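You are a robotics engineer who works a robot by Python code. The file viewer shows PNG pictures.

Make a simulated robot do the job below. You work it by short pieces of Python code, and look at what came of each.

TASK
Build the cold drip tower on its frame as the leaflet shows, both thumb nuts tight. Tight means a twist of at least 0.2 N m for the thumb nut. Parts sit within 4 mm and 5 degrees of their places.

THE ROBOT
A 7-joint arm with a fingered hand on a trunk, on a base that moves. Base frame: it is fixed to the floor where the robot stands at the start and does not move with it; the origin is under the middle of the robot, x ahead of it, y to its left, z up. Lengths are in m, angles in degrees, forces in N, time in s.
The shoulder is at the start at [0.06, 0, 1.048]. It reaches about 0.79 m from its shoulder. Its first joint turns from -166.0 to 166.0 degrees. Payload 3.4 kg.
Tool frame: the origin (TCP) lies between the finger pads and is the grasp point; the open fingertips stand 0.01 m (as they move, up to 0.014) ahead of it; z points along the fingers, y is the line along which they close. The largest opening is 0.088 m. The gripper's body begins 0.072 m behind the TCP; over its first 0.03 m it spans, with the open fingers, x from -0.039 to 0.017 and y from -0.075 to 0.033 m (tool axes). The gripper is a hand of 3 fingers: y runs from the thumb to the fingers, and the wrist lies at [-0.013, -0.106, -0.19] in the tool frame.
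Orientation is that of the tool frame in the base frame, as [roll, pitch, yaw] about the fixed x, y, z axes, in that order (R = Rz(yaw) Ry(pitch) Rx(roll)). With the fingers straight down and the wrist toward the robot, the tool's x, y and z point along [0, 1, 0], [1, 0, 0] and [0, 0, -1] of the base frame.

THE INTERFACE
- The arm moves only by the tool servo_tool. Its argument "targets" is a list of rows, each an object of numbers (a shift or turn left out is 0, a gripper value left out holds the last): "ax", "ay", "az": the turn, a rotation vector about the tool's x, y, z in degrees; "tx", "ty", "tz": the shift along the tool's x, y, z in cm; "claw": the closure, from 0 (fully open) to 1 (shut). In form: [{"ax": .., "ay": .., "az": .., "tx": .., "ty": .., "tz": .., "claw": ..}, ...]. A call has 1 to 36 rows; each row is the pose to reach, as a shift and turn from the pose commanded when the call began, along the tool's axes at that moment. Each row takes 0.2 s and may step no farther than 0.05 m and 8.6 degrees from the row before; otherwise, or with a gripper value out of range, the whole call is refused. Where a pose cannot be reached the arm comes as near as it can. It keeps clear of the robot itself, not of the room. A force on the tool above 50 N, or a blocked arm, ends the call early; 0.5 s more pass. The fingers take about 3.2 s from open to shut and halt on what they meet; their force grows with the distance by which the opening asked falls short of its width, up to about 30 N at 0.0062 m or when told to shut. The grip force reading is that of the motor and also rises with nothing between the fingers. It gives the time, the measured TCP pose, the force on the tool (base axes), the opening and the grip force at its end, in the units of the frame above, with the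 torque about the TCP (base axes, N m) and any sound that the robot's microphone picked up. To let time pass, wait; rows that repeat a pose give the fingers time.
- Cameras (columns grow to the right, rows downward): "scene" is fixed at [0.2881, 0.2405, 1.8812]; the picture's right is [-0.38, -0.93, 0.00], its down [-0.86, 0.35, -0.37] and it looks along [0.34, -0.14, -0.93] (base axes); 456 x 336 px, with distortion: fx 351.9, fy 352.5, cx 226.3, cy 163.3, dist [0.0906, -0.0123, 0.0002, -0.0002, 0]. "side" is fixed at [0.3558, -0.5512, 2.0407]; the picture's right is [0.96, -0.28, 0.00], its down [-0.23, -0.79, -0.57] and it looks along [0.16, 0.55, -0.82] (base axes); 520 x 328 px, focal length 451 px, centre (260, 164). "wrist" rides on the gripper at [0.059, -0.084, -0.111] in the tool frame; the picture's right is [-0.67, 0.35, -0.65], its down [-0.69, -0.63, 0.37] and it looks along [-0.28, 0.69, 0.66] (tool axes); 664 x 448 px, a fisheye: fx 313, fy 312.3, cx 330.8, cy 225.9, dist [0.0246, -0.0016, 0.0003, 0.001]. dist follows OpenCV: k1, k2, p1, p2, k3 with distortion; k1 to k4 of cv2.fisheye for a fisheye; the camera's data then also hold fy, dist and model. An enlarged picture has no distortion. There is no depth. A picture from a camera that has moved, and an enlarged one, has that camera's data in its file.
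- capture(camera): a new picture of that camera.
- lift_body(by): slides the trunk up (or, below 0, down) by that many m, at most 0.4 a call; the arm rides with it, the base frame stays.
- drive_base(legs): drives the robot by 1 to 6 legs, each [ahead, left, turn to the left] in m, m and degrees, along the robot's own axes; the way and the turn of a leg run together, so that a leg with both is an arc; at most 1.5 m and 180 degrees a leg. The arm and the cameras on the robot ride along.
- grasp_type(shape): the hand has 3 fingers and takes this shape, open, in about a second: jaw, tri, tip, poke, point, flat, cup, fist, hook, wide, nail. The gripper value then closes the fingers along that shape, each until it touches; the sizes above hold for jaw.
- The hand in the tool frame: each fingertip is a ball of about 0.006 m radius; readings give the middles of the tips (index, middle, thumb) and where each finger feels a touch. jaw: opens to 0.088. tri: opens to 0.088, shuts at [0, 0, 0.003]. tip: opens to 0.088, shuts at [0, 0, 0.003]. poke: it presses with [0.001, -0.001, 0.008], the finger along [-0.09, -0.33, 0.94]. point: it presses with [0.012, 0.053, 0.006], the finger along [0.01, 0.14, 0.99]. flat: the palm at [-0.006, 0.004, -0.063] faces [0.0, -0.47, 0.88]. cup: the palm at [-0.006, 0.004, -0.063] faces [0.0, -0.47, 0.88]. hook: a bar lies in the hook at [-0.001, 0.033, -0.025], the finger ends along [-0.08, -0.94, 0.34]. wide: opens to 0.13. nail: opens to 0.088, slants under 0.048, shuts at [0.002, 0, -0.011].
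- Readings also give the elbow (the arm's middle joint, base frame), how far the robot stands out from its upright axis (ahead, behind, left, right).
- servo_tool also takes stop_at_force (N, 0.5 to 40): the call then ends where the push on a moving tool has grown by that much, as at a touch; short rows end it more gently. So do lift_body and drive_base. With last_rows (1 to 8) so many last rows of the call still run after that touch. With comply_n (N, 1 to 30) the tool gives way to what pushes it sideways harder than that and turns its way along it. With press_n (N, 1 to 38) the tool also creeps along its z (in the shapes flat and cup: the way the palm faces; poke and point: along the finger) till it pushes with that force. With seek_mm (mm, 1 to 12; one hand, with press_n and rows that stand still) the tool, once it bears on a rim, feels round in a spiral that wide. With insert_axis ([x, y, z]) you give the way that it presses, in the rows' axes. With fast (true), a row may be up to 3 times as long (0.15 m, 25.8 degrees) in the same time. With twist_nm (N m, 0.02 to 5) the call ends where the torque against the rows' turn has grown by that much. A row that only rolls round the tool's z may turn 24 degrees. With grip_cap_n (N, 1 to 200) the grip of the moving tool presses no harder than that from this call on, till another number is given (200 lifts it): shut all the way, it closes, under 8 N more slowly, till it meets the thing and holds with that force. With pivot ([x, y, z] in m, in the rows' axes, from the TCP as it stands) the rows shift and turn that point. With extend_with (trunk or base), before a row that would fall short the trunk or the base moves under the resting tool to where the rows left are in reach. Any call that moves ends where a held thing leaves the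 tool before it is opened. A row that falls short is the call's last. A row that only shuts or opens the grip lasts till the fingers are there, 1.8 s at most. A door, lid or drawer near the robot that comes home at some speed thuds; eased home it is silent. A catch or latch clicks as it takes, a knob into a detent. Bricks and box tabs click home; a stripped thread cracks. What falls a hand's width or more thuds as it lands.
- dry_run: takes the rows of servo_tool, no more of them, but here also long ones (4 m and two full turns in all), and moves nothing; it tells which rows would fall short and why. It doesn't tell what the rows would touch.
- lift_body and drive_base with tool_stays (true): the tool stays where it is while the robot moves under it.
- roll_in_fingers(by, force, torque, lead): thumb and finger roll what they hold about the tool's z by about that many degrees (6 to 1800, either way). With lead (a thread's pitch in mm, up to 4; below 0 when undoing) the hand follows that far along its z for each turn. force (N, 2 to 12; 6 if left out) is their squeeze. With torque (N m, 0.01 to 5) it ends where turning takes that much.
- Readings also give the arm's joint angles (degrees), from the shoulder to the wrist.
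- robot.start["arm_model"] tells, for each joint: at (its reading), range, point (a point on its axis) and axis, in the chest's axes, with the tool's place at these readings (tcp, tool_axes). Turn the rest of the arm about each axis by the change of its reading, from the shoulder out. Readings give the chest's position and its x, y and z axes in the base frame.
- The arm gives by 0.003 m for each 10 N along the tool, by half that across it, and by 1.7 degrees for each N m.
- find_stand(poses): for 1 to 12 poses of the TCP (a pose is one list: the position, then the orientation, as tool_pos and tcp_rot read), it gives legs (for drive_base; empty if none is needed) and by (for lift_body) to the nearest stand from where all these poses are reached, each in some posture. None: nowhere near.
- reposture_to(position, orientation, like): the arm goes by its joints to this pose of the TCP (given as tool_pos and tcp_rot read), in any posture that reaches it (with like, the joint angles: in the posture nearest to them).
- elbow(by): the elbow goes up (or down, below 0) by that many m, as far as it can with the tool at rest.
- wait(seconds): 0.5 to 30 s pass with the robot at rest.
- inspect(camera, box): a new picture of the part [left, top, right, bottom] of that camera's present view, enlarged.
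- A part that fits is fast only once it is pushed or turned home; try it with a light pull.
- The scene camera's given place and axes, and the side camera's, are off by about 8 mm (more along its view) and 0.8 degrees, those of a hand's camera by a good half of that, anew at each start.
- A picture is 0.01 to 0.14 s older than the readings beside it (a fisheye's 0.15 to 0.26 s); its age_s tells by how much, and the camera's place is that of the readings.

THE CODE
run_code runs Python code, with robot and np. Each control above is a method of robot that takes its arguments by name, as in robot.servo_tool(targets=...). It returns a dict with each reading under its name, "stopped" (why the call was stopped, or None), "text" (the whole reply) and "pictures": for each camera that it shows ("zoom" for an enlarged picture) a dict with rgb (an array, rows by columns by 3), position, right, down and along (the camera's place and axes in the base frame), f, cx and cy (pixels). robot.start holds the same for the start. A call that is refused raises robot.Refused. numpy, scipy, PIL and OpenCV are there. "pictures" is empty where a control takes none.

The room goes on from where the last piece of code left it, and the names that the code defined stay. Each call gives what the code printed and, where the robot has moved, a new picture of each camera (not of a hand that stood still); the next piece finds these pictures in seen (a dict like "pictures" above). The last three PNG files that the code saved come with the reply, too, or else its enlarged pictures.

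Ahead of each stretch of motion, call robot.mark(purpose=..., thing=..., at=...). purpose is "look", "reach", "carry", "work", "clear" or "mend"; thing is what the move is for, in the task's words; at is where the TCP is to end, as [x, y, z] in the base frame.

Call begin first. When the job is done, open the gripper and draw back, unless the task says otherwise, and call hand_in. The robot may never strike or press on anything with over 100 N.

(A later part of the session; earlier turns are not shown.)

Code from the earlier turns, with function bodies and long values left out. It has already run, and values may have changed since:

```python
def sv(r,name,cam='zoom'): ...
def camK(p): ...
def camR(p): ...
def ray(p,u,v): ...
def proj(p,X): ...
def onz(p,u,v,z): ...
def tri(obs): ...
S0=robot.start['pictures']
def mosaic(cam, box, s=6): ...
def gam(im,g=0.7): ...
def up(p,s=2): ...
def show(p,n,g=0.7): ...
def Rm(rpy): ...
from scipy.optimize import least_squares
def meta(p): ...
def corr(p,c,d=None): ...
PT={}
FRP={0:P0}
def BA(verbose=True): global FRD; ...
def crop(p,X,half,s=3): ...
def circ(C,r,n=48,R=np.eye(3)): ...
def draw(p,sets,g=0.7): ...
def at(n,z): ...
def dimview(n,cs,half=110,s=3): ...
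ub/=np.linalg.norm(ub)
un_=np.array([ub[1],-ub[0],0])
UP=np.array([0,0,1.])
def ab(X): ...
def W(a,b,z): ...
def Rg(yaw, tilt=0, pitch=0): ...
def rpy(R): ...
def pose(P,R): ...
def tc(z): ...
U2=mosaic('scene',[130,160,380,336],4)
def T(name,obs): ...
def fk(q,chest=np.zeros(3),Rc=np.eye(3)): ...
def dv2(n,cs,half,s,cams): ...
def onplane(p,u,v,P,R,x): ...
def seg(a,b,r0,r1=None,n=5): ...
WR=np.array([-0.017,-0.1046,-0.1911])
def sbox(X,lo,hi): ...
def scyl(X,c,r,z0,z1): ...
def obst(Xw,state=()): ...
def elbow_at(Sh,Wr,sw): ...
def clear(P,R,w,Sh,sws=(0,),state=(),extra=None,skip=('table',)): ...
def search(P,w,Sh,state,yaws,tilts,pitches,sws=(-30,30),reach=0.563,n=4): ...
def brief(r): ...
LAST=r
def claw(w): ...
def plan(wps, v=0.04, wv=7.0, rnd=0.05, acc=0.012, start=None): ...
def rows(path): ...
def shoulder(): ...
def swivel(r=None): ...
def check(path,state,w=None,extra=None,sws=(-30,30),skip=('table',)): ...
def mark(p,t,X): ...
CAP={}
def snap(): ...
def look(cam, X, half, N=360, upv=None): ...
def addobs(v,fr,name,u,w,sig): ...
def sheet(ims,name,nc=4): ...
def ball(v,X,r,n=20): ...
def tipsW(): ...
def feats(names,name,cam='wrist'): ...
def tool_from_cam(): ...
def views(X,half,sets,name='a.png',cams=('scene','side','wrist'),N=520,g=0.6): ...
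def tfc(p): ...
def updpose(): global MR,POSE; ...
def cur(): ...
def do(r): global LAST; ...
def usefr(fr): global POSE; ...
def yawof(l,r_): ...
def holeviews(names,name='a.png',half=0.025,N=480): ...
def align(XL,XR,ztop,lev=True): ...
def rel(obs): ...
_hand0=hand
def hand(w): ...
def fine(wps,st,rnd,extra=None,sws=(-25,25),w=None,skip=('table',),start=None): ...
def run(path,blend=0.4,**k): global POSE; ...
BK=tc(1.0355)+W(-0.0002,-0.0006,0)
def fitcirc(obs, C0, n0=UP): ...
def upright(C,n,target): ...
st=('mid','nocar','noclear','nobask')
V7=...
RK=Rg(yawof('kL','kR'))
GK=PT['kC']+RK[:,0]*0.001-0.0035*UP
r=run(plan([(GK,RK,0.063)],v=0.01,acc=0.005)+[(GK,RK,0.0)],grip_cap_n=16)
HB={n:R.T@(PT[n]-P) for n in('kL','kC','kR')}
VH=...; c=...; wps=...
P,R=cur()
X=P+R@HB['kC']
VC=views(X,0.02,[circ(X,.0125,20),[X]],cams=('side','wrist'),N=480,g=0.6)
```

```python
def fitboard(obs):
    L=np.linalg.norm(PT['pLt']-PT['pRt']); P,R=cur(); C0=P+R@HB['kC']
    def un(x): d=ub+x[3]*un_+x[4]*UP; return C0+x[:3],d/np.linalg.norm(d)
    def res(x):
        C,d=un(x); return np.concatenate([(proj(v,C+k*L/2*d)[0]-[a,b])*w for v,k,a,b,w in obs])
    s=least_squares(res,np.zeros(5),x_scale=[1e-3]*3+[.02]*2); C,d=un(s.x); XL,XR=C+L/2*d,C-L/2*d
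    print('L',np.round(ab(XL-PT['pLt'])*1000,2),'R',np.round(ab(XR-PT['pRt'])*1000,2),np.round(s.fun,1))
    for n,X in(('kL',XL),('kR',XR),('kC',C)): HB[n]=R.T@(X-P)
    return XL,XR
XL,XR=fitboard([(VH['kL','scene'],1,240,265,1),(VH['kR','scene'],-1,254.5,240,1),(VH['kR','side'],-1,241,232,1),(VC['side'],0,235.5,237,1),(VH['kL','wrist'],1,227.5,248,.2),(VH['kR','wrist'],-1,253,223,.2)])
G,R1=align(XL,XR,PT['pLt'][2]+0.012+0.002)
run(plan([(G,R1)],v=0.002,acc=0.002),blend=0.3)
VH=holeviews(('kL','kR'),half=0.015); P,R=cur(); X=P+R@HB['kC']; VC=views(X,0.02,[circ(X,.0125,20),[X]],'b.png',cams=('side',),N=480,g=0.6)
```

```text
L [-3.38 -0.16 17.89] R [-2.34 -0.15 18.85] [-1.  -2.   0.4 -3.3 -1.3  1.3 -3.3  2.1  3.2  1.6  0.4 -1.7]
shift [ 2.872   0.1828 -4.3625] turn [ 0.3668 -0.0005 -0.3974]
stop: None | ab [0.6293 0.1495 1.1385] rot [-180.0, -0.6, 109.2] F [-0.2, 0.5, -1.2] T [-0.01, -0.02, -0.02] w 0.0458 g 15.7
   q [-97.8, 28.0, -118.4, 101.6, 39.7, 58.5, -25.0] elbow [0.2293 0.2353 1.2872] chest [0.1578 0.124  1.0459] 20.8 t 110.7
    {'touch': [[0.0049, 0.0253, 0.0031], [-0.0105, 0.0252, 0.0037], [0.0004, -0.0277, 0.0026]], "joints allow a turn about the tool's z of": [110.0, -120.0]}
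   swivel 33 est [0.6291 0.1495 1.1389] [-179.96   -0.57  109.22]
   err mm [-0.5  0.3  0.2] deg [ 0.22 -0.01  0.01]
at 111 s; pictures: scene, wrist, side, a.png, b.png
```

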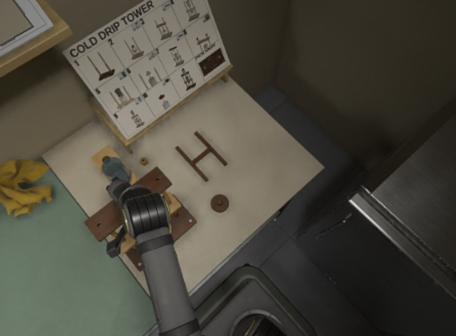

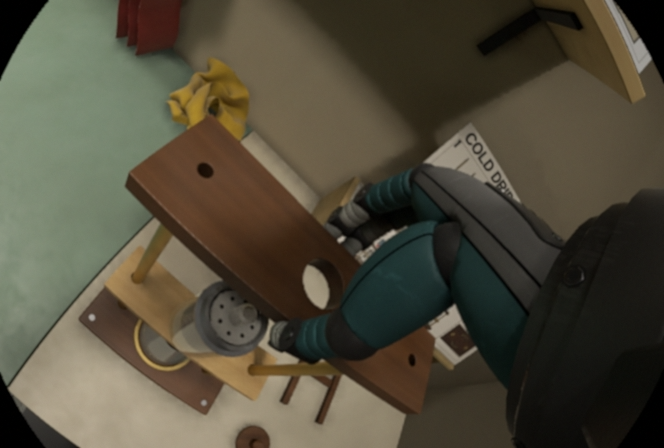

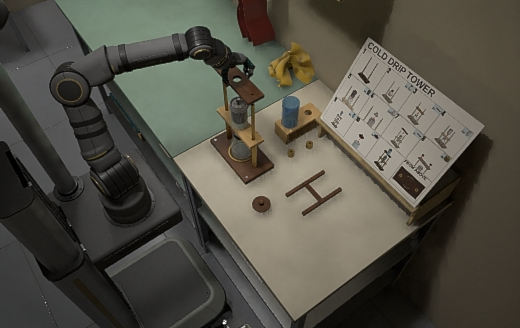

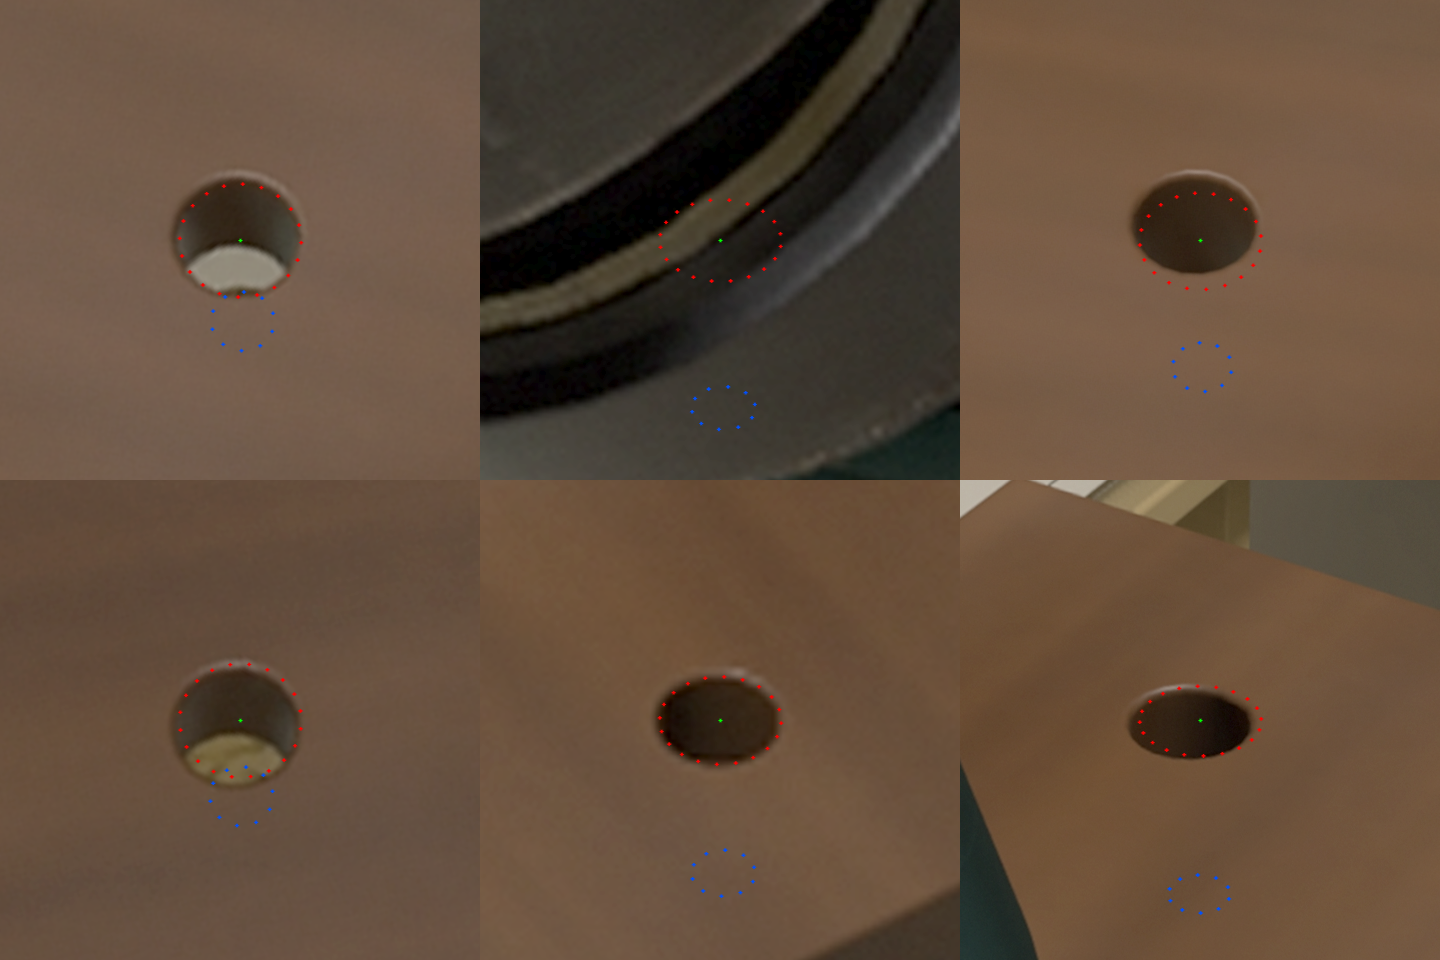

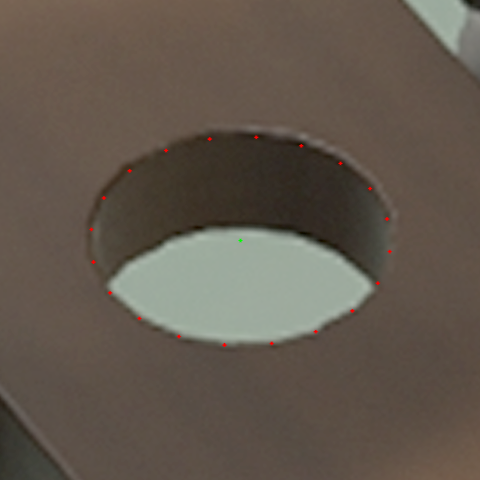

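```python
XL,XR=fitboard([(VH['kL','scene'],1,237,235.5,1),(VH['kR','scene'],-1,236,245,1),(VH['kR','side'],-1,238,239,1),(VC['side'],0,242,235.5,1)])
G,R1=align(XL,XR,PT['pLt'][2]+0.012)
run([(G,R1,None)]+plan([(G-0.029*UP,R1)],v=0.004,acc=0.002,start=(G,R1)),stop_at_force=6)
P,R=cur(); print('top at',(P+R@HB['kC'])[2],'seat',PT['pLs'][2]+0.012)
VH=holeviews(('kL','kR'),half=0.02)
```

```text
L [ 0.02  0.34 14.56] R [-0.21  0.34 13.75] [ 0.2 -1.2  0.3 -2.5 -1.   0.7 -2.9  1.7]
shift [ 0.0932 -0.368  -2.1656] turn [-0.3119  0.0005  0.0904]
stop: stopped in row 10: the force on the tool changed by as much as was asked; the commanded pose now lies on the row's line, as far along as the tool got | ab [0.6295 0.1488 1.111 ] rot [179.9, 0.1, 109.3] F [0.2, -1.2, 1.6] T [-0.04, 0.01, -0.05] w 0.0458 g 16.0
   q [-99.9, 27.8, -117.6, 106.7, 39.7, 53.1, -25.9] elbow [0.226  0.2339 1.2826] chest [0.1576 0.1239 1.0454] 20.8 t 113.4
    {'touch': [[0.0045, 0.0262, 0.0036], [-0.0097, 0.0258, 0.0036], [0.0004, -0.0279, 0.0018]], "joints allow a turn about the tool's z of": [120.0, -120.0], 'stopped in row 10': "the force on the tool changed by as much as was asked; the commanded pose now lies on the row's line, as far along as the tool got"}
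   swivel 32 est [0.629  0.149  1.1112] [179.98   0.1  109.27]
   err mm [-0.6  0.2  3.6] deg [-0.27 -0.06 -0.03]
top at 1.1162511585434398 seat 1.1155645133668615
at 113 s; pictures: scene, wrist, side, a.png
```

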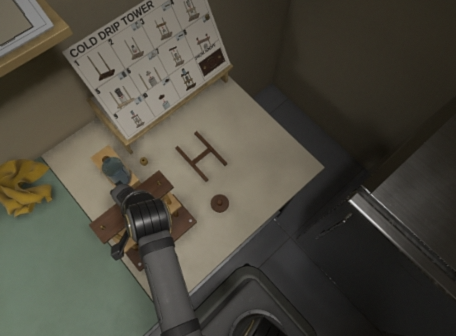

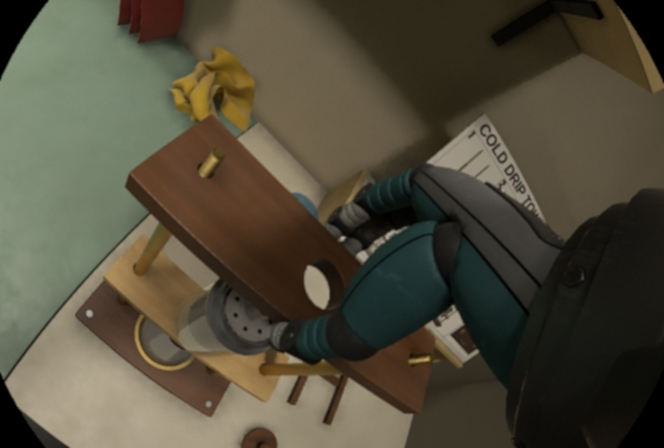

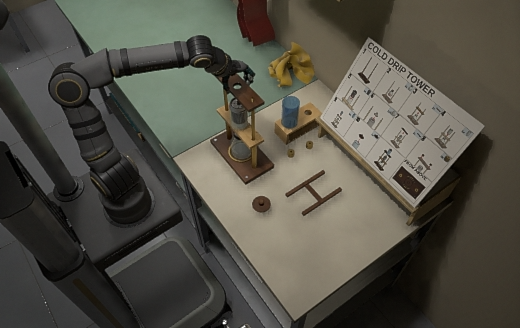

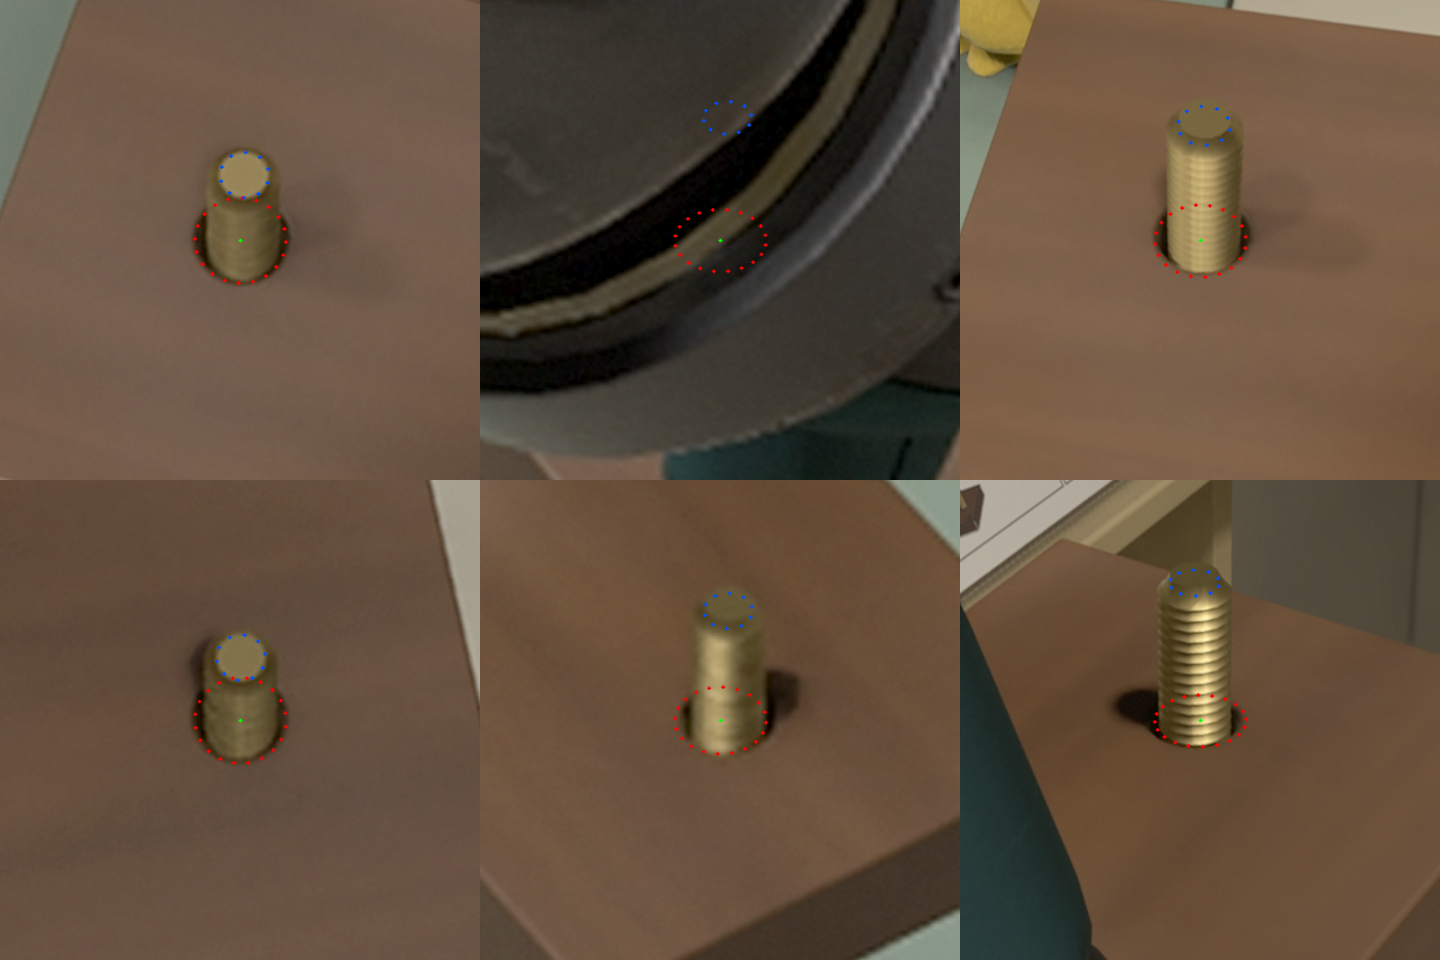

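```python
u2=corr(U2,'scene'); s0=corr(S0['scene'],'scene')
print([ab(onz(s0,*p,0.8408)) for p in[(349,200),(400,252),(455,308)]], [ab(onz(u2,*p,0.0)) for p in[(658,320),(850,520)]])
for b0 in(-0.03,0.0):
    Sh=W(0.217,b0,1.046); print('b0',b0)
    print(' nB'); search(at('nB',.793),.036,Sh,('mid','cyl','top','nonB','nonA','noclear','nocar','nobask'),range(0,61,5),(0,),(0,),sws=(-40,40),n=5)
    print(' nA'); search(at('nA',.793),.036,Sh,('mid','cyl','top','nonA','noclear','nocar','nobask'),range(0,121,5),(0,),(0,),sws=(-40,40),n=8)
```

```text
[array([ 0.3035, -0.3477,  0.8408]), array([ 0.1092, -0.3387,  0.8408]), array([-0.0722, -0.3295,  0.8408])] [array([ 0.3081, -0.35  ,  0.    ]), array([-0.0291, -0.3521,  0.    ])]
b0 -0.03
 nB
    (0.007, 15, 0, 0, [('ledge', 0.007), ('foot', 0.008), ('postR', 0.012)], 0.532)
    (0.006, 20, 0, 0, [('foot', 0.006), ('ledge', 0.006), ('postR', 0.019)], 0.536)
    (0.006, 25, 0, 0, [('ledge', 0.006), ('foot', 0.006), ('box', 0.021)], 0.54)
    (0.005, 10, 0, 0, [('postR', 0.005), ('ledge', 0.008), ('foot', 0.009)], 0.529)
    (0.005, 30, 0, 0, [('ledge', 0.005), ('foot', 0.007), ('box', 0.018)], 0.546)
 nA
    (0.007, 20, 0, 0, [('mid', 0.007), ('lowR', 0.008), ('postR', 0.009)], 0.463)
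    (0.007, 30, 0, 0, [('lowR', 0.007), ('mid', 0.007), ('box', 0.009)], 0.472)
    (0.006, 25, 0, 0, [('lowR', 0.006), ('mid', 0.008), ('postR', 0.009)], 0.467)
    (0.006, 35, 0, 0, [('box', 0.006), ('mid', 0.008), ('lowR', 0.011)], 0.478)
    (0.004, 40, 0, 0, [('box', 0.004), ('mid', 0.011), ('lowR', 0.018)], 0.485)
    (0.002, 45, 0, 0, [('box', 0.002), ('mid', 0.016), ('blue', 0.018)], 0.492)
    (0.001, 50, 0, 0, [('box', 0.001), ('blue', 0.018), ('mid', 0.023)], 0.5)
    (0.001, 70, 0, 0, [('box', 0.001), ('blue', 0.017), ('nB', 0.046)], 0.535)
b0 0.0
 nB
    (0.006, 20, 0, 0, [('foot', 0.006), ('ledge', 0.006), ('postR', 0.011)], 0.536)
    (0.006, 25, 0, 0, [('ledge', 0.006), ('foot', 0.006), ('postR', 0.018)], 0.541)
    (0.005, 15, 0, 0, [('postR', 0.005), ('ledge', 0.007), ('foot', 0.008)], 0.531)
    (0.005, 30, 0, 0, [('ledge', 0.005), ('foot', 0.007), ('box', 0.018)], 0.547)
    (0.005, 35, 0, 0, [('ledge', 0.005), ('foot', 0.007), ('box', 0.016)], 0.553)
 nA
    (0.007, 30, 0, 0, [('lowR', 0.007), ('mid', 0.007), ('box', 0.009)], 0.473)
    (0.006, 25, 0, 0, [('lowR', 0.006), ('mid', 0.008), ('postR', 0.009)], 0.467)
    (0.006, 35, 0, 0, [('box', 0.006), ('mid', 0.008), ('lowR', 0.011)], 0.479)
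    (0.005, 20, 0, 0, [('postR', 0.005), ('lowR', 0.008), ('mid', 0.008)], 0.462)
    (0.004, 40, 0, 0, [('box', 0.004), ('mid', 0.011), ('lowR', 0.018)], 0.486)
    (0.002, 45, 0, 0, [('box', 0.002), ('mid', 0.016), ('blue', 0.018)], 0.494)
    (0.001, 50, 0, 0, [('box', 0.001), ('blue', 0.018), ('mid', 0.023)], 0.502)
    (0.001, 70, 0, 0, [('box', 0.001), ('blue', 0.017), ('postR', 0.043)], 0.537)
at 113 s; pictures: none, as the robot has not moved
```

```python
P,R=cur(); mark('clear','dark shelf',P+0.055*UP)
run([(P,R,0.072)]+plan([(P+0.02*UP,R),(P+0.055*UP,Rg(10),0.087)],v=0.025))
mark('reach','thumb nut',PT['nA']-0.004*UP)
do(robot.drive_base(legs=[[-0.004,-0.138,0]]))
r=do(robot.grasp_type(shape='tip')); print(r['text'])
P,R=cur(); V=views(P+R@np.array([0,-0.02,-0.06]),0.11,[tipsW()],g=0.5)
```

```text
stop: None | ab [0.6301 0.1472 1.1665] rot [179.8, -0.2, 119.7] F [0.7, 0.3, -0.6] T [-0.02, 0.03, 0.0] w 0.0825 g 0.0
   q [-99.0, 20.4, -118.8, 94.9, 37.2, 62.9, -32.5] elbow [0.2358 0.2034 1.2946] chest [0.1577 0.1238 1.0454] 20.8 t 115.9
    {"joints allow a turn about the tool's z of": [110.0, -100.0]}
   swivel 26 est [0.6303 0.1474 1.1668] [179.77  -0.21 119.71]
   err mm [ 1.3 -1.6  0.6] deg [ 0.25 -0.19  0.07]
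stop: None | ab [0.6275 0.0086 1.1663] rot [-179.9, -0.1, 119.4] F [-0.9, 0.2, 0.5] T [-0.01, -0.03, -0.01] w 0.0824 g 0.0
   q [-98.9, 20.4, -118.6, 94.7, 36.9, 63.2, -32.3] elbow [0.2344 0.0645 1.295 ] chest [ 0.1557 -0.0151  1.0454] 20.5 t 117.5
   swivel 26 est [0.6277 0.0083 1.1668] [-179.85   -0.12  119.42]
stop: None | ab [0.6275 0.009  1.1663] rot [-179.9, -0.1, 119.4] F [0.6, 0.3, 0.0] T [0.0, 0.02, 0.01] w 0.0801 g 0.1
   q [-98.9, 20.4, -118.6, 94.7, 36.9, 63.2, -32.3] elbow [0.2344 0.0645 1.295 ] chest [ 0.1557 -0.0148  1.0454] 20.5 t 118.4
   swivel 26 est [0.6277 0.0087 1.1668] [-179.85   -0.1   119.43]
t: 118.4
tool_pos: [0.588, 0.2193, 1.1663]
tcp_rot: [-179.9, -0.1, 119.4]
wrist_force: [0.6, 0.3, 0.0]
ft_torque: [0.0, 0.02, 0.01]
width: 0.0801
grip_force: 0.1
shape: tip
fingertips: [[-0.0003, 0.0463, 0.0037], [-0.0084, -0.0018, -0.0359], [0.0003, -0.0494, 0.0009]]
joint angles: [-98.9, 20.4, -118.6, 94.7, 36.9, 63.2, -32.3]
elbow: [0.1991, 0.1395, 1.295]
trunk travel left (down, up): [-0.52, 0.07]
robot x, y, heading: [0.1529, 0.039, 20.5]
stands out: [0.527, 0.269, 0.274, 0.277]
chest position: [0.1516, 0.0384, 1.0454]
chest axes: [[0.9372, 0.3488, 0.0005], [-0.3488, 0.9372, -0.0007], [-0.0007, 0.0005, 1.0]]
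at 122 s; pictures: scene, wrist, side, a.png
```

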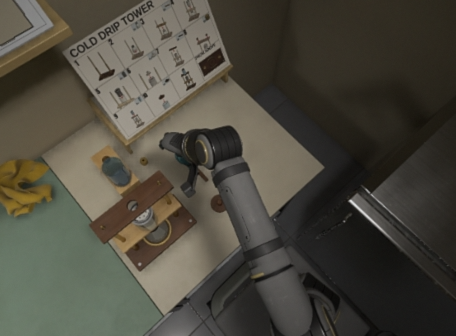

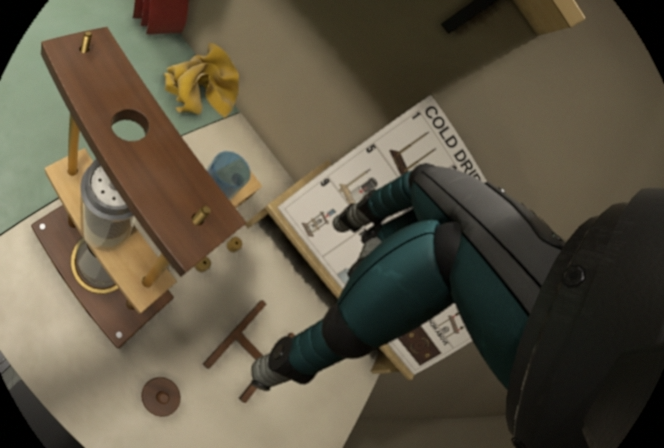

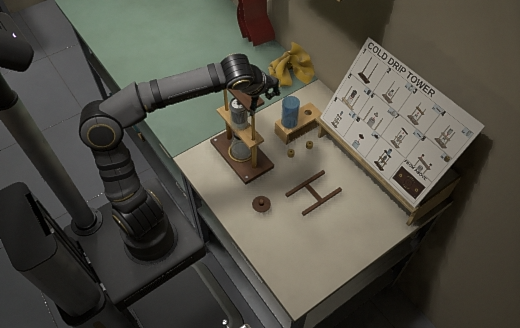

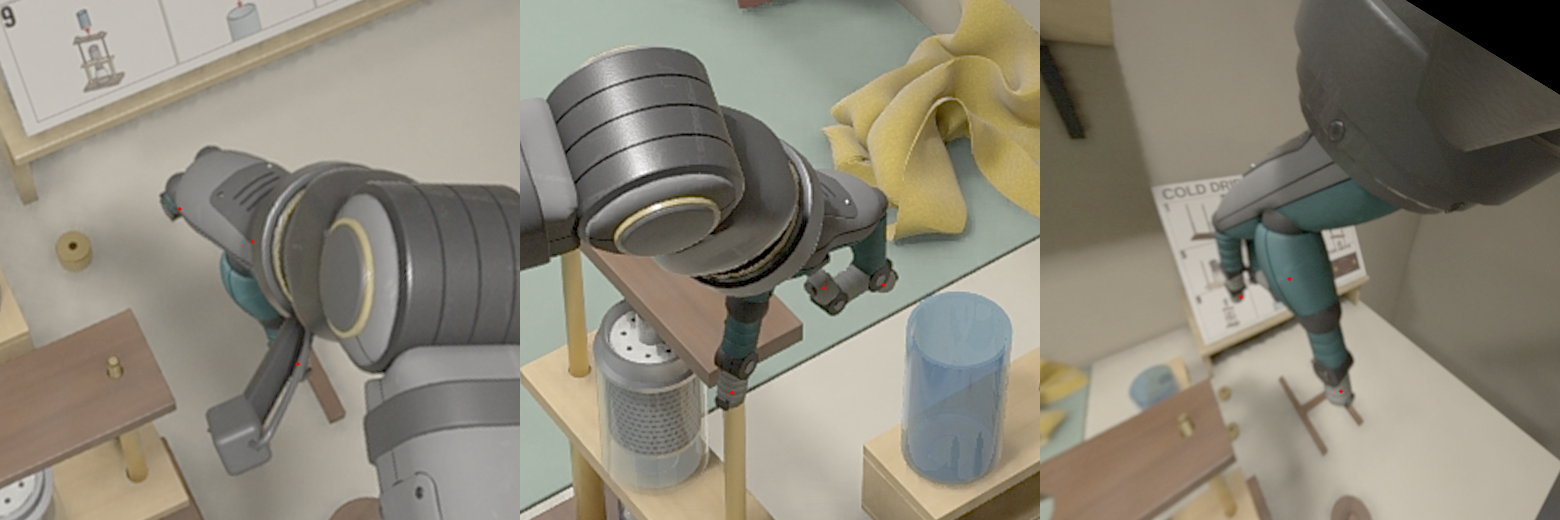

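```python
RN=Rg(33); GN=PT['nA']-0.0045*UP
st=('mid','cyl','top','noclear','nocar','nobask')
wps=[(W(0.72,-0.04,1.10),Rg(25),0.05),(W(0.765,-0.01,0.88),RN,0.037),(GN+0.028*UP-0.02*ub,RN),(GN+0.022*UP,RN)]
c=fine(wps,st,0.04,sws=(-40,40)); path=plan(wps,v=0.035,rnd=0.04,acc=0.007); print(len(path),robot.dry_run(targets=rows(path))['text'])
if c>0.005:
    run(path,blend=0.7)
    V=views(PT['nA'],0.04,[circ(PT['nA'],.012,24),circ(PT['nA'],.0033,12),tipsW()])
    print(clear(GN,RN,0.037,shoulder(),(swivel(),),st+('nonA',)))
    FRP[9]=cur()[0]; V9=feats(['nA','nB','blue'],'b.png')
```

```text
{'top': (0.023, array([0.767, 0.028, 0.825])), 'mid': (-0.014, array([0.767, 0.049, 0.816])), 'nA': (0.012, array([0.767, 0.041, 0.819])), 'lowR': (0.009, array([0.767, 0.049, 0.816])), 'box': (0.01, array([0.767, 0.049, 0.816]))} reach 0.443 0.483
17 every row is in reach
fingertips at the last pose, as now bent (base frame): [[0.735, 0.342, 0.813], [0.711, 0.297, 0.856], [0.676, 0.264, 0.815]]
at 124 s; pictures: scene, wrist, side
```

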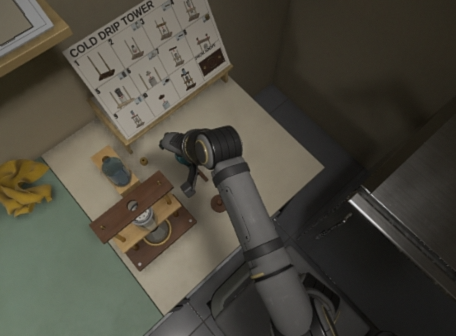

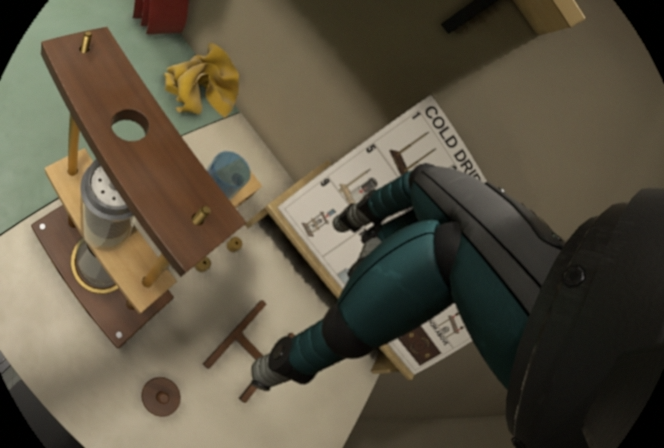

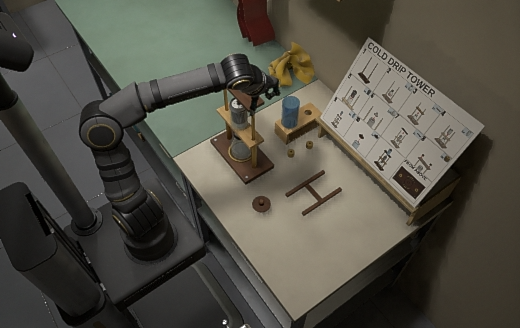

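```python
P,R=cur()
print('mid pip',onplane(V['side'],362,280,P,R,-0.019),'mid dip',onplane(V['side'],316,304,P,R,-0.016))
Vc={c:look(c,P+R@np.array([0.059,-0.084,-0.111]),0.035,480) for c in('scene',)}
Vf={c:look(c,P+R@np.array([0.0,0.03,-0.035]),0.055,480) for c in('side','wrist')}
def hand_tip(w):
    h=w/2+0.006; H=_hand0(w)[32:-1]
    pip=[0.005,0.031+0.15*h,-0.031]; dip=[0.002,0.016+0.62*h,-0.009]
    S=[seg([0,h,.003],dip,.006,.007,3),seg(dip,pip,.007,.008,3),seg(pip,[.01,.025,-.067],.008,.009,4),seg([-.014,.028,-.073],[-.012,.031,-.031],.009,.0085,5),seg([-.012,.031,-.031],[-.009,.006,-.022],.008,.007,3)]
    S+=[seg([xm,.021,-.073],[xm-.005,-.039,-.108],.011,.018,6) for xm in(.01,-.014)]
    return np.vstack(S+[H,seg([0.005,-0.06,-0.105],[0.061,-0.087,-0.115],.011,.018,5)])
H=hand_tip(0.08)
sheet([draw(Vc['scene'],[ball(Vc['scene'],P+R@H[-1,:3],H[-1,3])],.5)]+[draw(v,[np.vstack([ball(v,P+R@h[:3],h[3],12) for h in H[:18]])],.5) for v in Vf.values()],'a.png',3)
hand_jaw=hand; hand=hand_tip
for y in range(30,91,5): print(y,[clear(GN+dz*UP,Rg(y),0.034,shoulder(),(-40,40),st+('nonA',))[1][:2] for dz in(0,0.025)],round(np.linalg.norm(GN+Rg(y)@WR-shoulder()),3))
```

```text
mid pip [-0.019   0.0242 -0.029 ] mid dip [-0.016  -0.0017 -0.0311]
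30 [[('mid', 0.007), ('lowR', 0.008)], [('mid', -0.013), ('lowR', 0.008)]] 0.472
35 [[('mid', 0.008), ('box', 0.011)], [('mid', -0.012), ('lowR', 0.013)]] 0.479
40 [[('box', 0.009), ('mid', 0.01)], [('mid', -0.004), ('box', 0.012)]] 0.485
45 [[('box', 0.007), ('mid', 0.016)], [('mid', 0.005), ('box', 0.01)]] 0.493
50 [[('box', 0.005), ('blue', 0.022)], [('box', 0.008), ('mid', 0.014)]] 0.501
55 [[('box', 0.004), ('blue', 0.022)], [('box', 0.007), ('blue', 0.022)]] 0.509
60 [[('box', 0.002), ('blue', 0.023)], [('box', 0.005), ('blue', 0.023)]] 0.518
65 [[('box', 0.002), ('blue', 0.024)], [('box', 0.005), ('blue', 0.024)]] 0.527
70 [[('box', 0.003), ('blue', 0.023)], [('box', 0.005), ('blue', 0.023)]] 0.536
75 [[('box', 0.004), ('blue', 0.023)], [('box', 0.006), ('blue', 0.023)]] 0.545
80 [[('box', 0.006), ('blue', 0.023)], [('box', 0.008), ('blue', 0.023)]] 0.554
85 [[('box', 0.004), ('blue', 0.023)], [('box', 0.008), ('blue', 0.023)]] 0.563
90 [[('box', 0.003), ('blue', 0.024)], [('box', 0.007), ('blue', 0.024)]] 0.572
at 127 s; pictures: a.png
```

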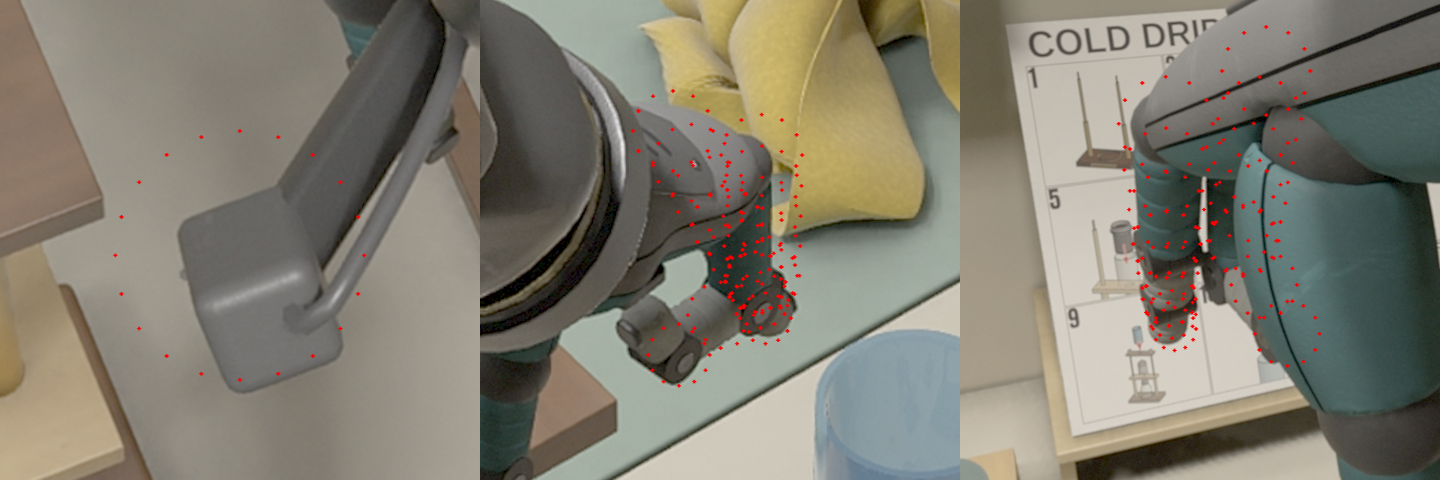

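```python
def hand_tip(w):
    h=w/2+0.006; H=_hand0(w)[32:-1]
    pip=[0.005,0.031+0.3*h,-0.031]; dip=[0.002,0.018+0.65*h,-0.010]
    S=[seg([0,h,.003],dip,.006,.007,3),seg(dip,pip,.007,.008,3),seg(pip,[.01,.025,-.067],.008,.009,4),seg([-.014,.026,-.073],[-.012,.027,-.031],.009,.0085,5),seg([-.012,.027,-.031],[-.009,.0,-.031],.008,.007,3)]
    S+=[seg([xm,.021,-.073],[xm-.005,-.039,-.108],.011,.018,6) for xm in(.01,-.014)]
    return np.vstack(S+[H,seg([0.005,-0.06,-0.105],[0.062,-0.091,-0.118],.011,.0175,5)])
hand=hand_tip
RN=Rg(40); sd=-RN[:,0]*0.5-ub*0.6; sd/=np.linalg.norm(sd)
wps=[(W(0.72,-0.04,1.10),Rg(28),0.05),(W(0.78,-0.01,0.88),RN,0.038),(GN+0.022*UP+0.018*sd,RN)]
fine([(GN+0.012*UP+0.004*sd,RN),(GN,RN)],st+('nonA',),0.01,sws=(-40,40),w=0.038,start=wps[-1][:2])
c=fine(wps,st,0.04,sws=(-40,40)); path=plan(wps,v=0.035,rnd=0.04,acc=0.007); print(len(path),robot.dry_run(targets=rows(path))['text'])
if c>0.005:
    run(path,blend=0.7)
    V=views(PT['nA']+0.02*UP,0.06,[circ(PT['nA'],.012,24),circ(PT['nA'],.0033,12),tipsW()])
    print(clear(GN,RN,0.037,shoulder(),(swivel(),),st+('nonA',)),LAST['fingertips'])
    FRP[9]=cur()[0]; V9=feats(['nA','nB'],'b.png')
```

```text
{'mid': (0.005, array([0.769, 0.043, 0.807])), 'box': (0.006, array([0.767, 0.049, 0.794])), 'top': (0.027, array([0.771, 0.037, 0.812])), 'blue': (0.02, array([0.768, 0.046, 0.801])), 'lowR': (0.018, array([0.767, 0.049, 0.794]))} reach 0.485 0.488
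{'top': (0.028, array([0.774, 0.027, 0.823])), 'mid': (0.015, array([0.773, 0.032, 0.816])), 'nA': (0.013, array([0.773, 0.032, 0.816])), 'box': (0.024, array([0.773, 0.032, 0.816]))} reach 0.443 0.497
17 every row is in reach
fingertips at the last pose, as now bent (base frame): [[0.741, 0.331, 0.813], [0.723, 0.283, 0.856], [0.692, 0.247, 0.815]]
stop: None | ab [0.7724 0.0325 0.8144] rot [-180.0, 0.0, 149.5] F [0.1, 0.2, 0.3] T [-0.01, 0.01, 0.01] w 0.0377 g 0.0
   q [-18.5, 57.8, -34.9, 78.9, 83.7, 47.5, -94.8] elbow [0.4459 0.045  1.1611] chest [ 0.1563 -0.0148  1.0459] 20.5 t 133.0
    {"joints allow a turn about the tool's z of": [130.0, -50.0]}
   swivel 29 est [0.7718 0.0325 0.8147] [-179.99   -0.03  149.49]
   err mm [-0.9  0.9 -1.7] deg [ 0.02  0.03 -0.14]
(0.0061068491480058065, [('box', 0.006), ('mid', 0.009), ('lowR', 0.018)], 0.4848564000558338) [[0.0002, 0.0249, 0.0031], [-0.0088, -0.0039, -0.0381], [0.0, -0.0262, 0.0019]]
at 133 s; pictures: scene, wrist, side, a.png, b.png
```

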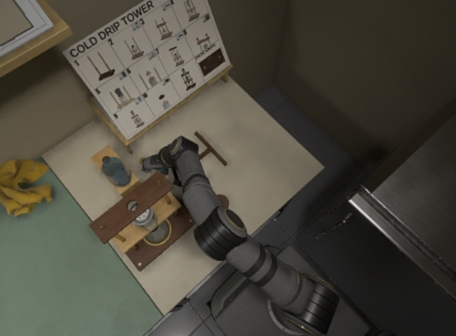

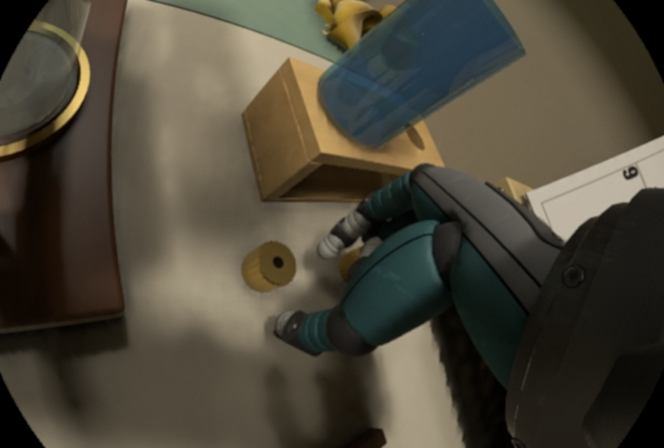

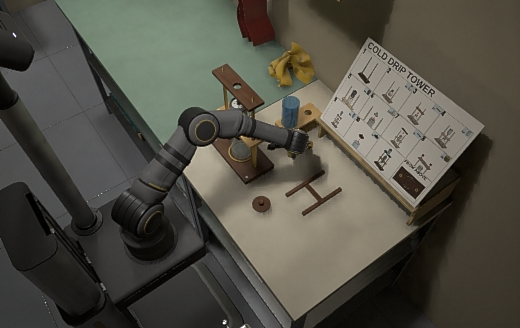

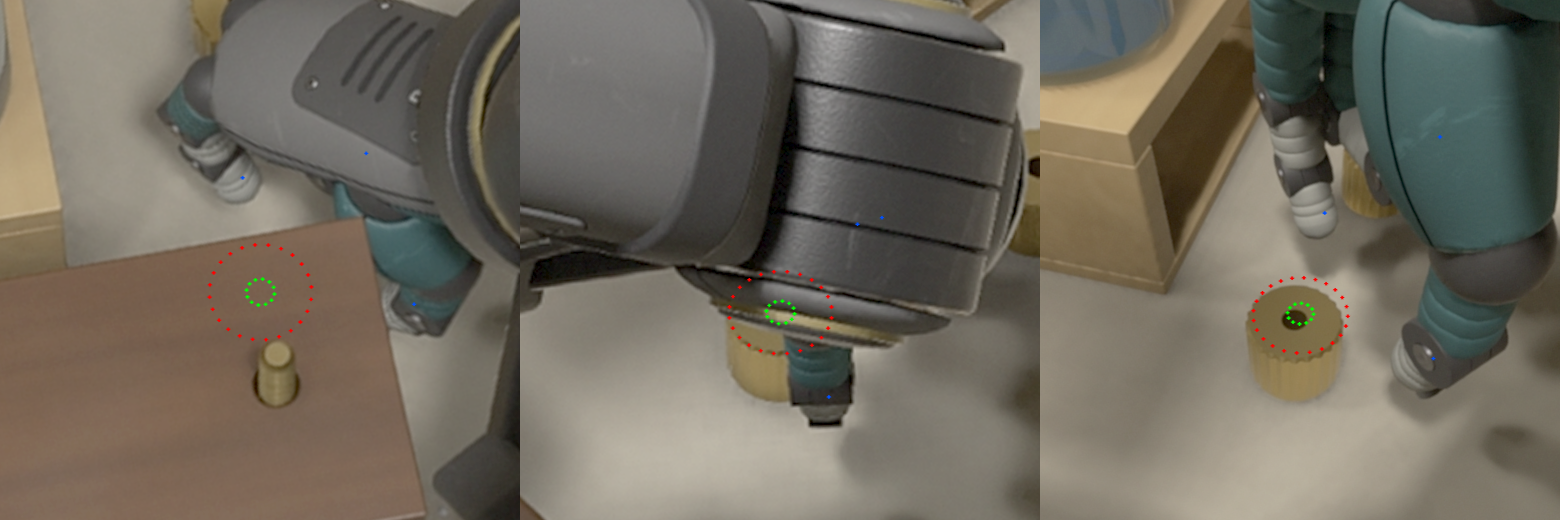

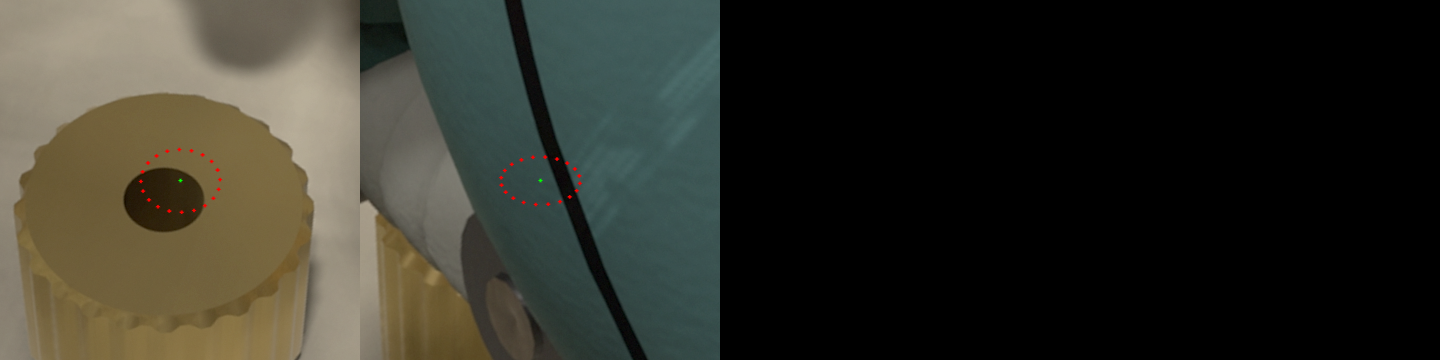

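```python
Pc,Rc=tfc(CAP['wrist']); print(ab(Pc),ab(cur()[0])); tp=Pc+np.array(LAST['fingertips'])@Rc.T
VT={(c,i):look(c,tp[i],0.016) for c in('scene','wrist') for i in(0,2)}; VT['side',2]=look('side',tp[2],0.016)
sheet([draw(v,[ball(v,tp[i],.006),[tp[i]+k*0.001*Rc[:,0] for k in range(6)],[tp[i]+k*0.001*Rc[:,1] for k in range(1,6)]],0.5) for (c,i),v in VT.items()],'b.png',3)
```

```text
[0.7712 0.0326 0.8149] [0.7721 0.0323 0.8152]
at 133 s; pictures: b.png
```

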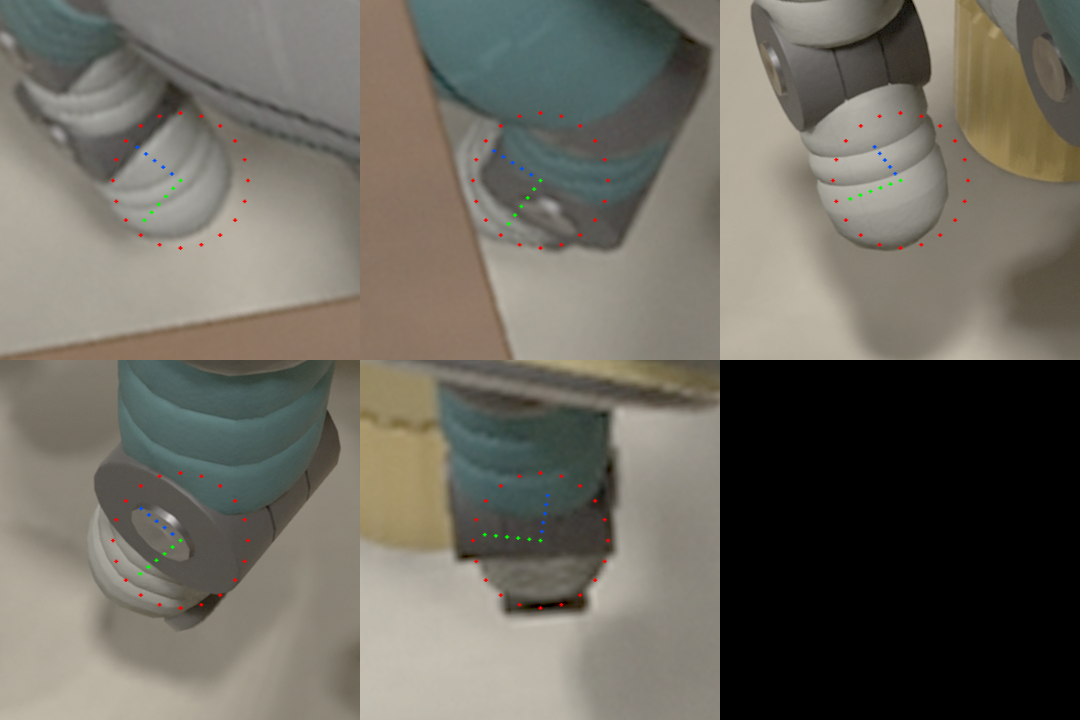

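```python
POSE=(Pc+0.0008*Rc[:,1]+0.0003*Rc[:,0],cur()[1]); GN2=GN+0.0007*RN[:,1]
r=run(plan([(GN2+0.011*UP+0.005*sd,RN),(GN2,RN,0.034)],v=0.008,acc=0.004,rnd=0.01)+[(GN2,RN,0.0)],grip_cap_n=7); print(r['fingertips'])
V=views(PT['nA'],0.03,[circ(PT['nA'],.012,24),circ(PT['nA'],.0033,12),tipsW()])
```

```text
stop: None | ab [0.7682 0.0482 0.7953] rot [-180.0, 0.0, 149.5] F [0.6, 0.1, 0.3] T [0.01, 0.0, -0.01] w 0.0175 g 6.6
   q [-20.3, 59.7, -34.2, 79.7, 87.0, 45.4, -96.7] elbow [0.4462 0.0531 1.1528] chest [ 0.1563 -0.0148  1.0458] 20.5 t 135.9
    {'touch': [[-0.0001, 0.0109, 0.0038], None, [0.0, -0.0127, 0.0029]], "joints allow a turn about the tool's z of": [40.0, -50.0]}
   swivel 30 est [0.7677 0.0478 0.7953] [179.99  -0.02 149.43]
   err mm [-0.  -1.4  1. ] deg [ 0.02  0.01 -0.2 ]
[[0.0001, 0.0141, 0.0044], [-0.0081, -0.0041, -0.0453], [-0.0004, -0.0171, 0.003]]
at 136 s; pictures: scene, wrist, side, a.png
```

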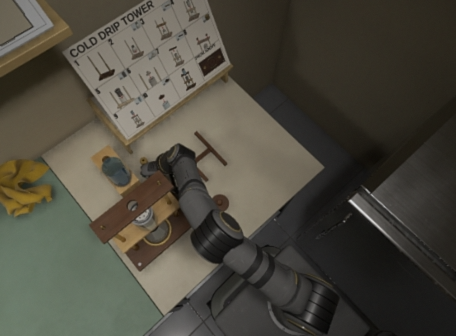

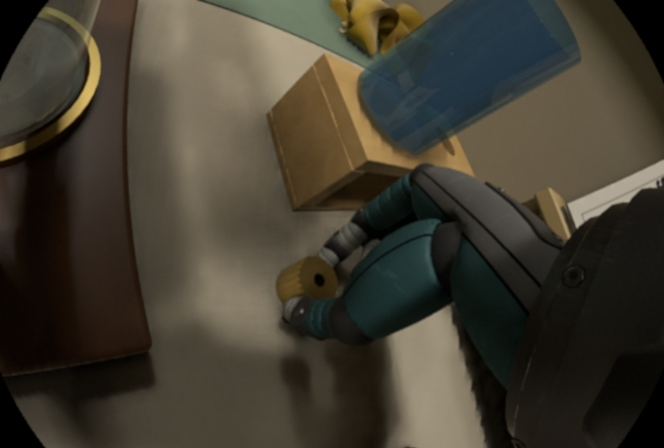

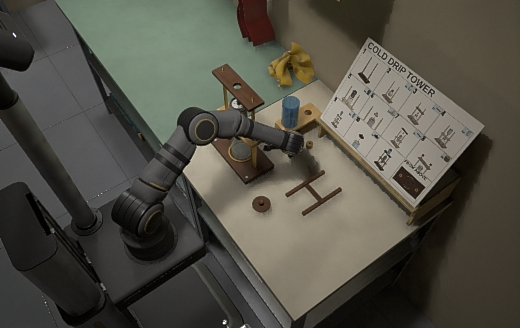

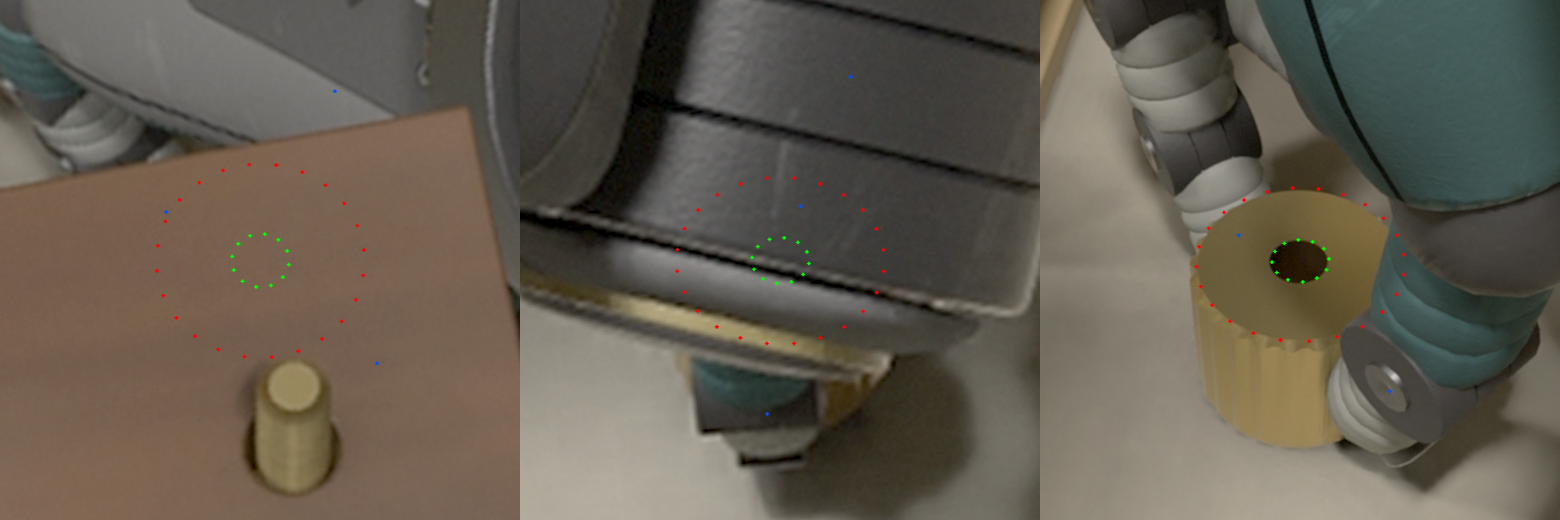

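```python
P,R=cur(); ht=R.T@(PT['nA']-P); print(ht); NH=0.018
R1=Rg(5); G=PT['pLt']+(NH+0.005)*UP-R1@ht
ex=np.array([[0,0,0.005,0.015]])
wps=[(P+0.008*UP+0.003*sd,R),(P+0.022*UP+0.02*sd,R),(W(0.78,-0.015,0.88),R),(W(0.72,-0.03,1.13),Rg(25)),(W(0.67,0.06,1.185),Rg(15)),(G+0.03*UP,R1),(G,R1)]
st=('mid','cyl','top','noclear','nocar','nobask','nonA')
c=fine(wps,st,0.04,ex,sws=(-40,40)); path=plan(wps,v=0.04,rnd=0.04,acc=0.006); print(len(path),robot.dry_run(targets=rows(path))['text'])
def nutviews(stud,name='a.png',half=0.028):
    P,R=cur(); T_=P+R@ht; B=T_+NH*R[:,2]
    return views(T_-0.014*UP,half,[circ(T_,.0033,12),circ(B,.012,24),circ(PT[stud],.002,10),circ(at(stud,1.1156),.0038,12)],name,('side','wrist'),720,0.6)
if c>0.0025:
    mark('carry','thumb nut',G-0.006*UP); run(path,blend=0.7); V=nutviews('pLt')
    Vs=views(PT['pLt'],0.04,[circ(cur()[0]+cur()[1]@ht,.012,24)],'b.png',('scene',))
```

```text
[ 0.0004 -0.0003 -0.0041]
{'mid': (0.005, array([0.769, 0.046, 0.802])), 'box': (0.011, array([0.769, 0.046, 0.802])), 'lowR': (0.022, array([0.769, 0.046, 0.802])), 'top': (0.013, array([0.63 , 0.222, 1.149])), 'postL': (-0.001, array([0.63 , 0.222, 1.149]))} reach 0.476 0.498
23 every row is in reach
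fingertips at the last pose, as now bent (base frame): [[0.532, 0.425, 1.146], [0.52, 0.411, 1.195], [0.504, 0.412, 1.147]]
at 136 s; pictures: scene, wrist, side
```

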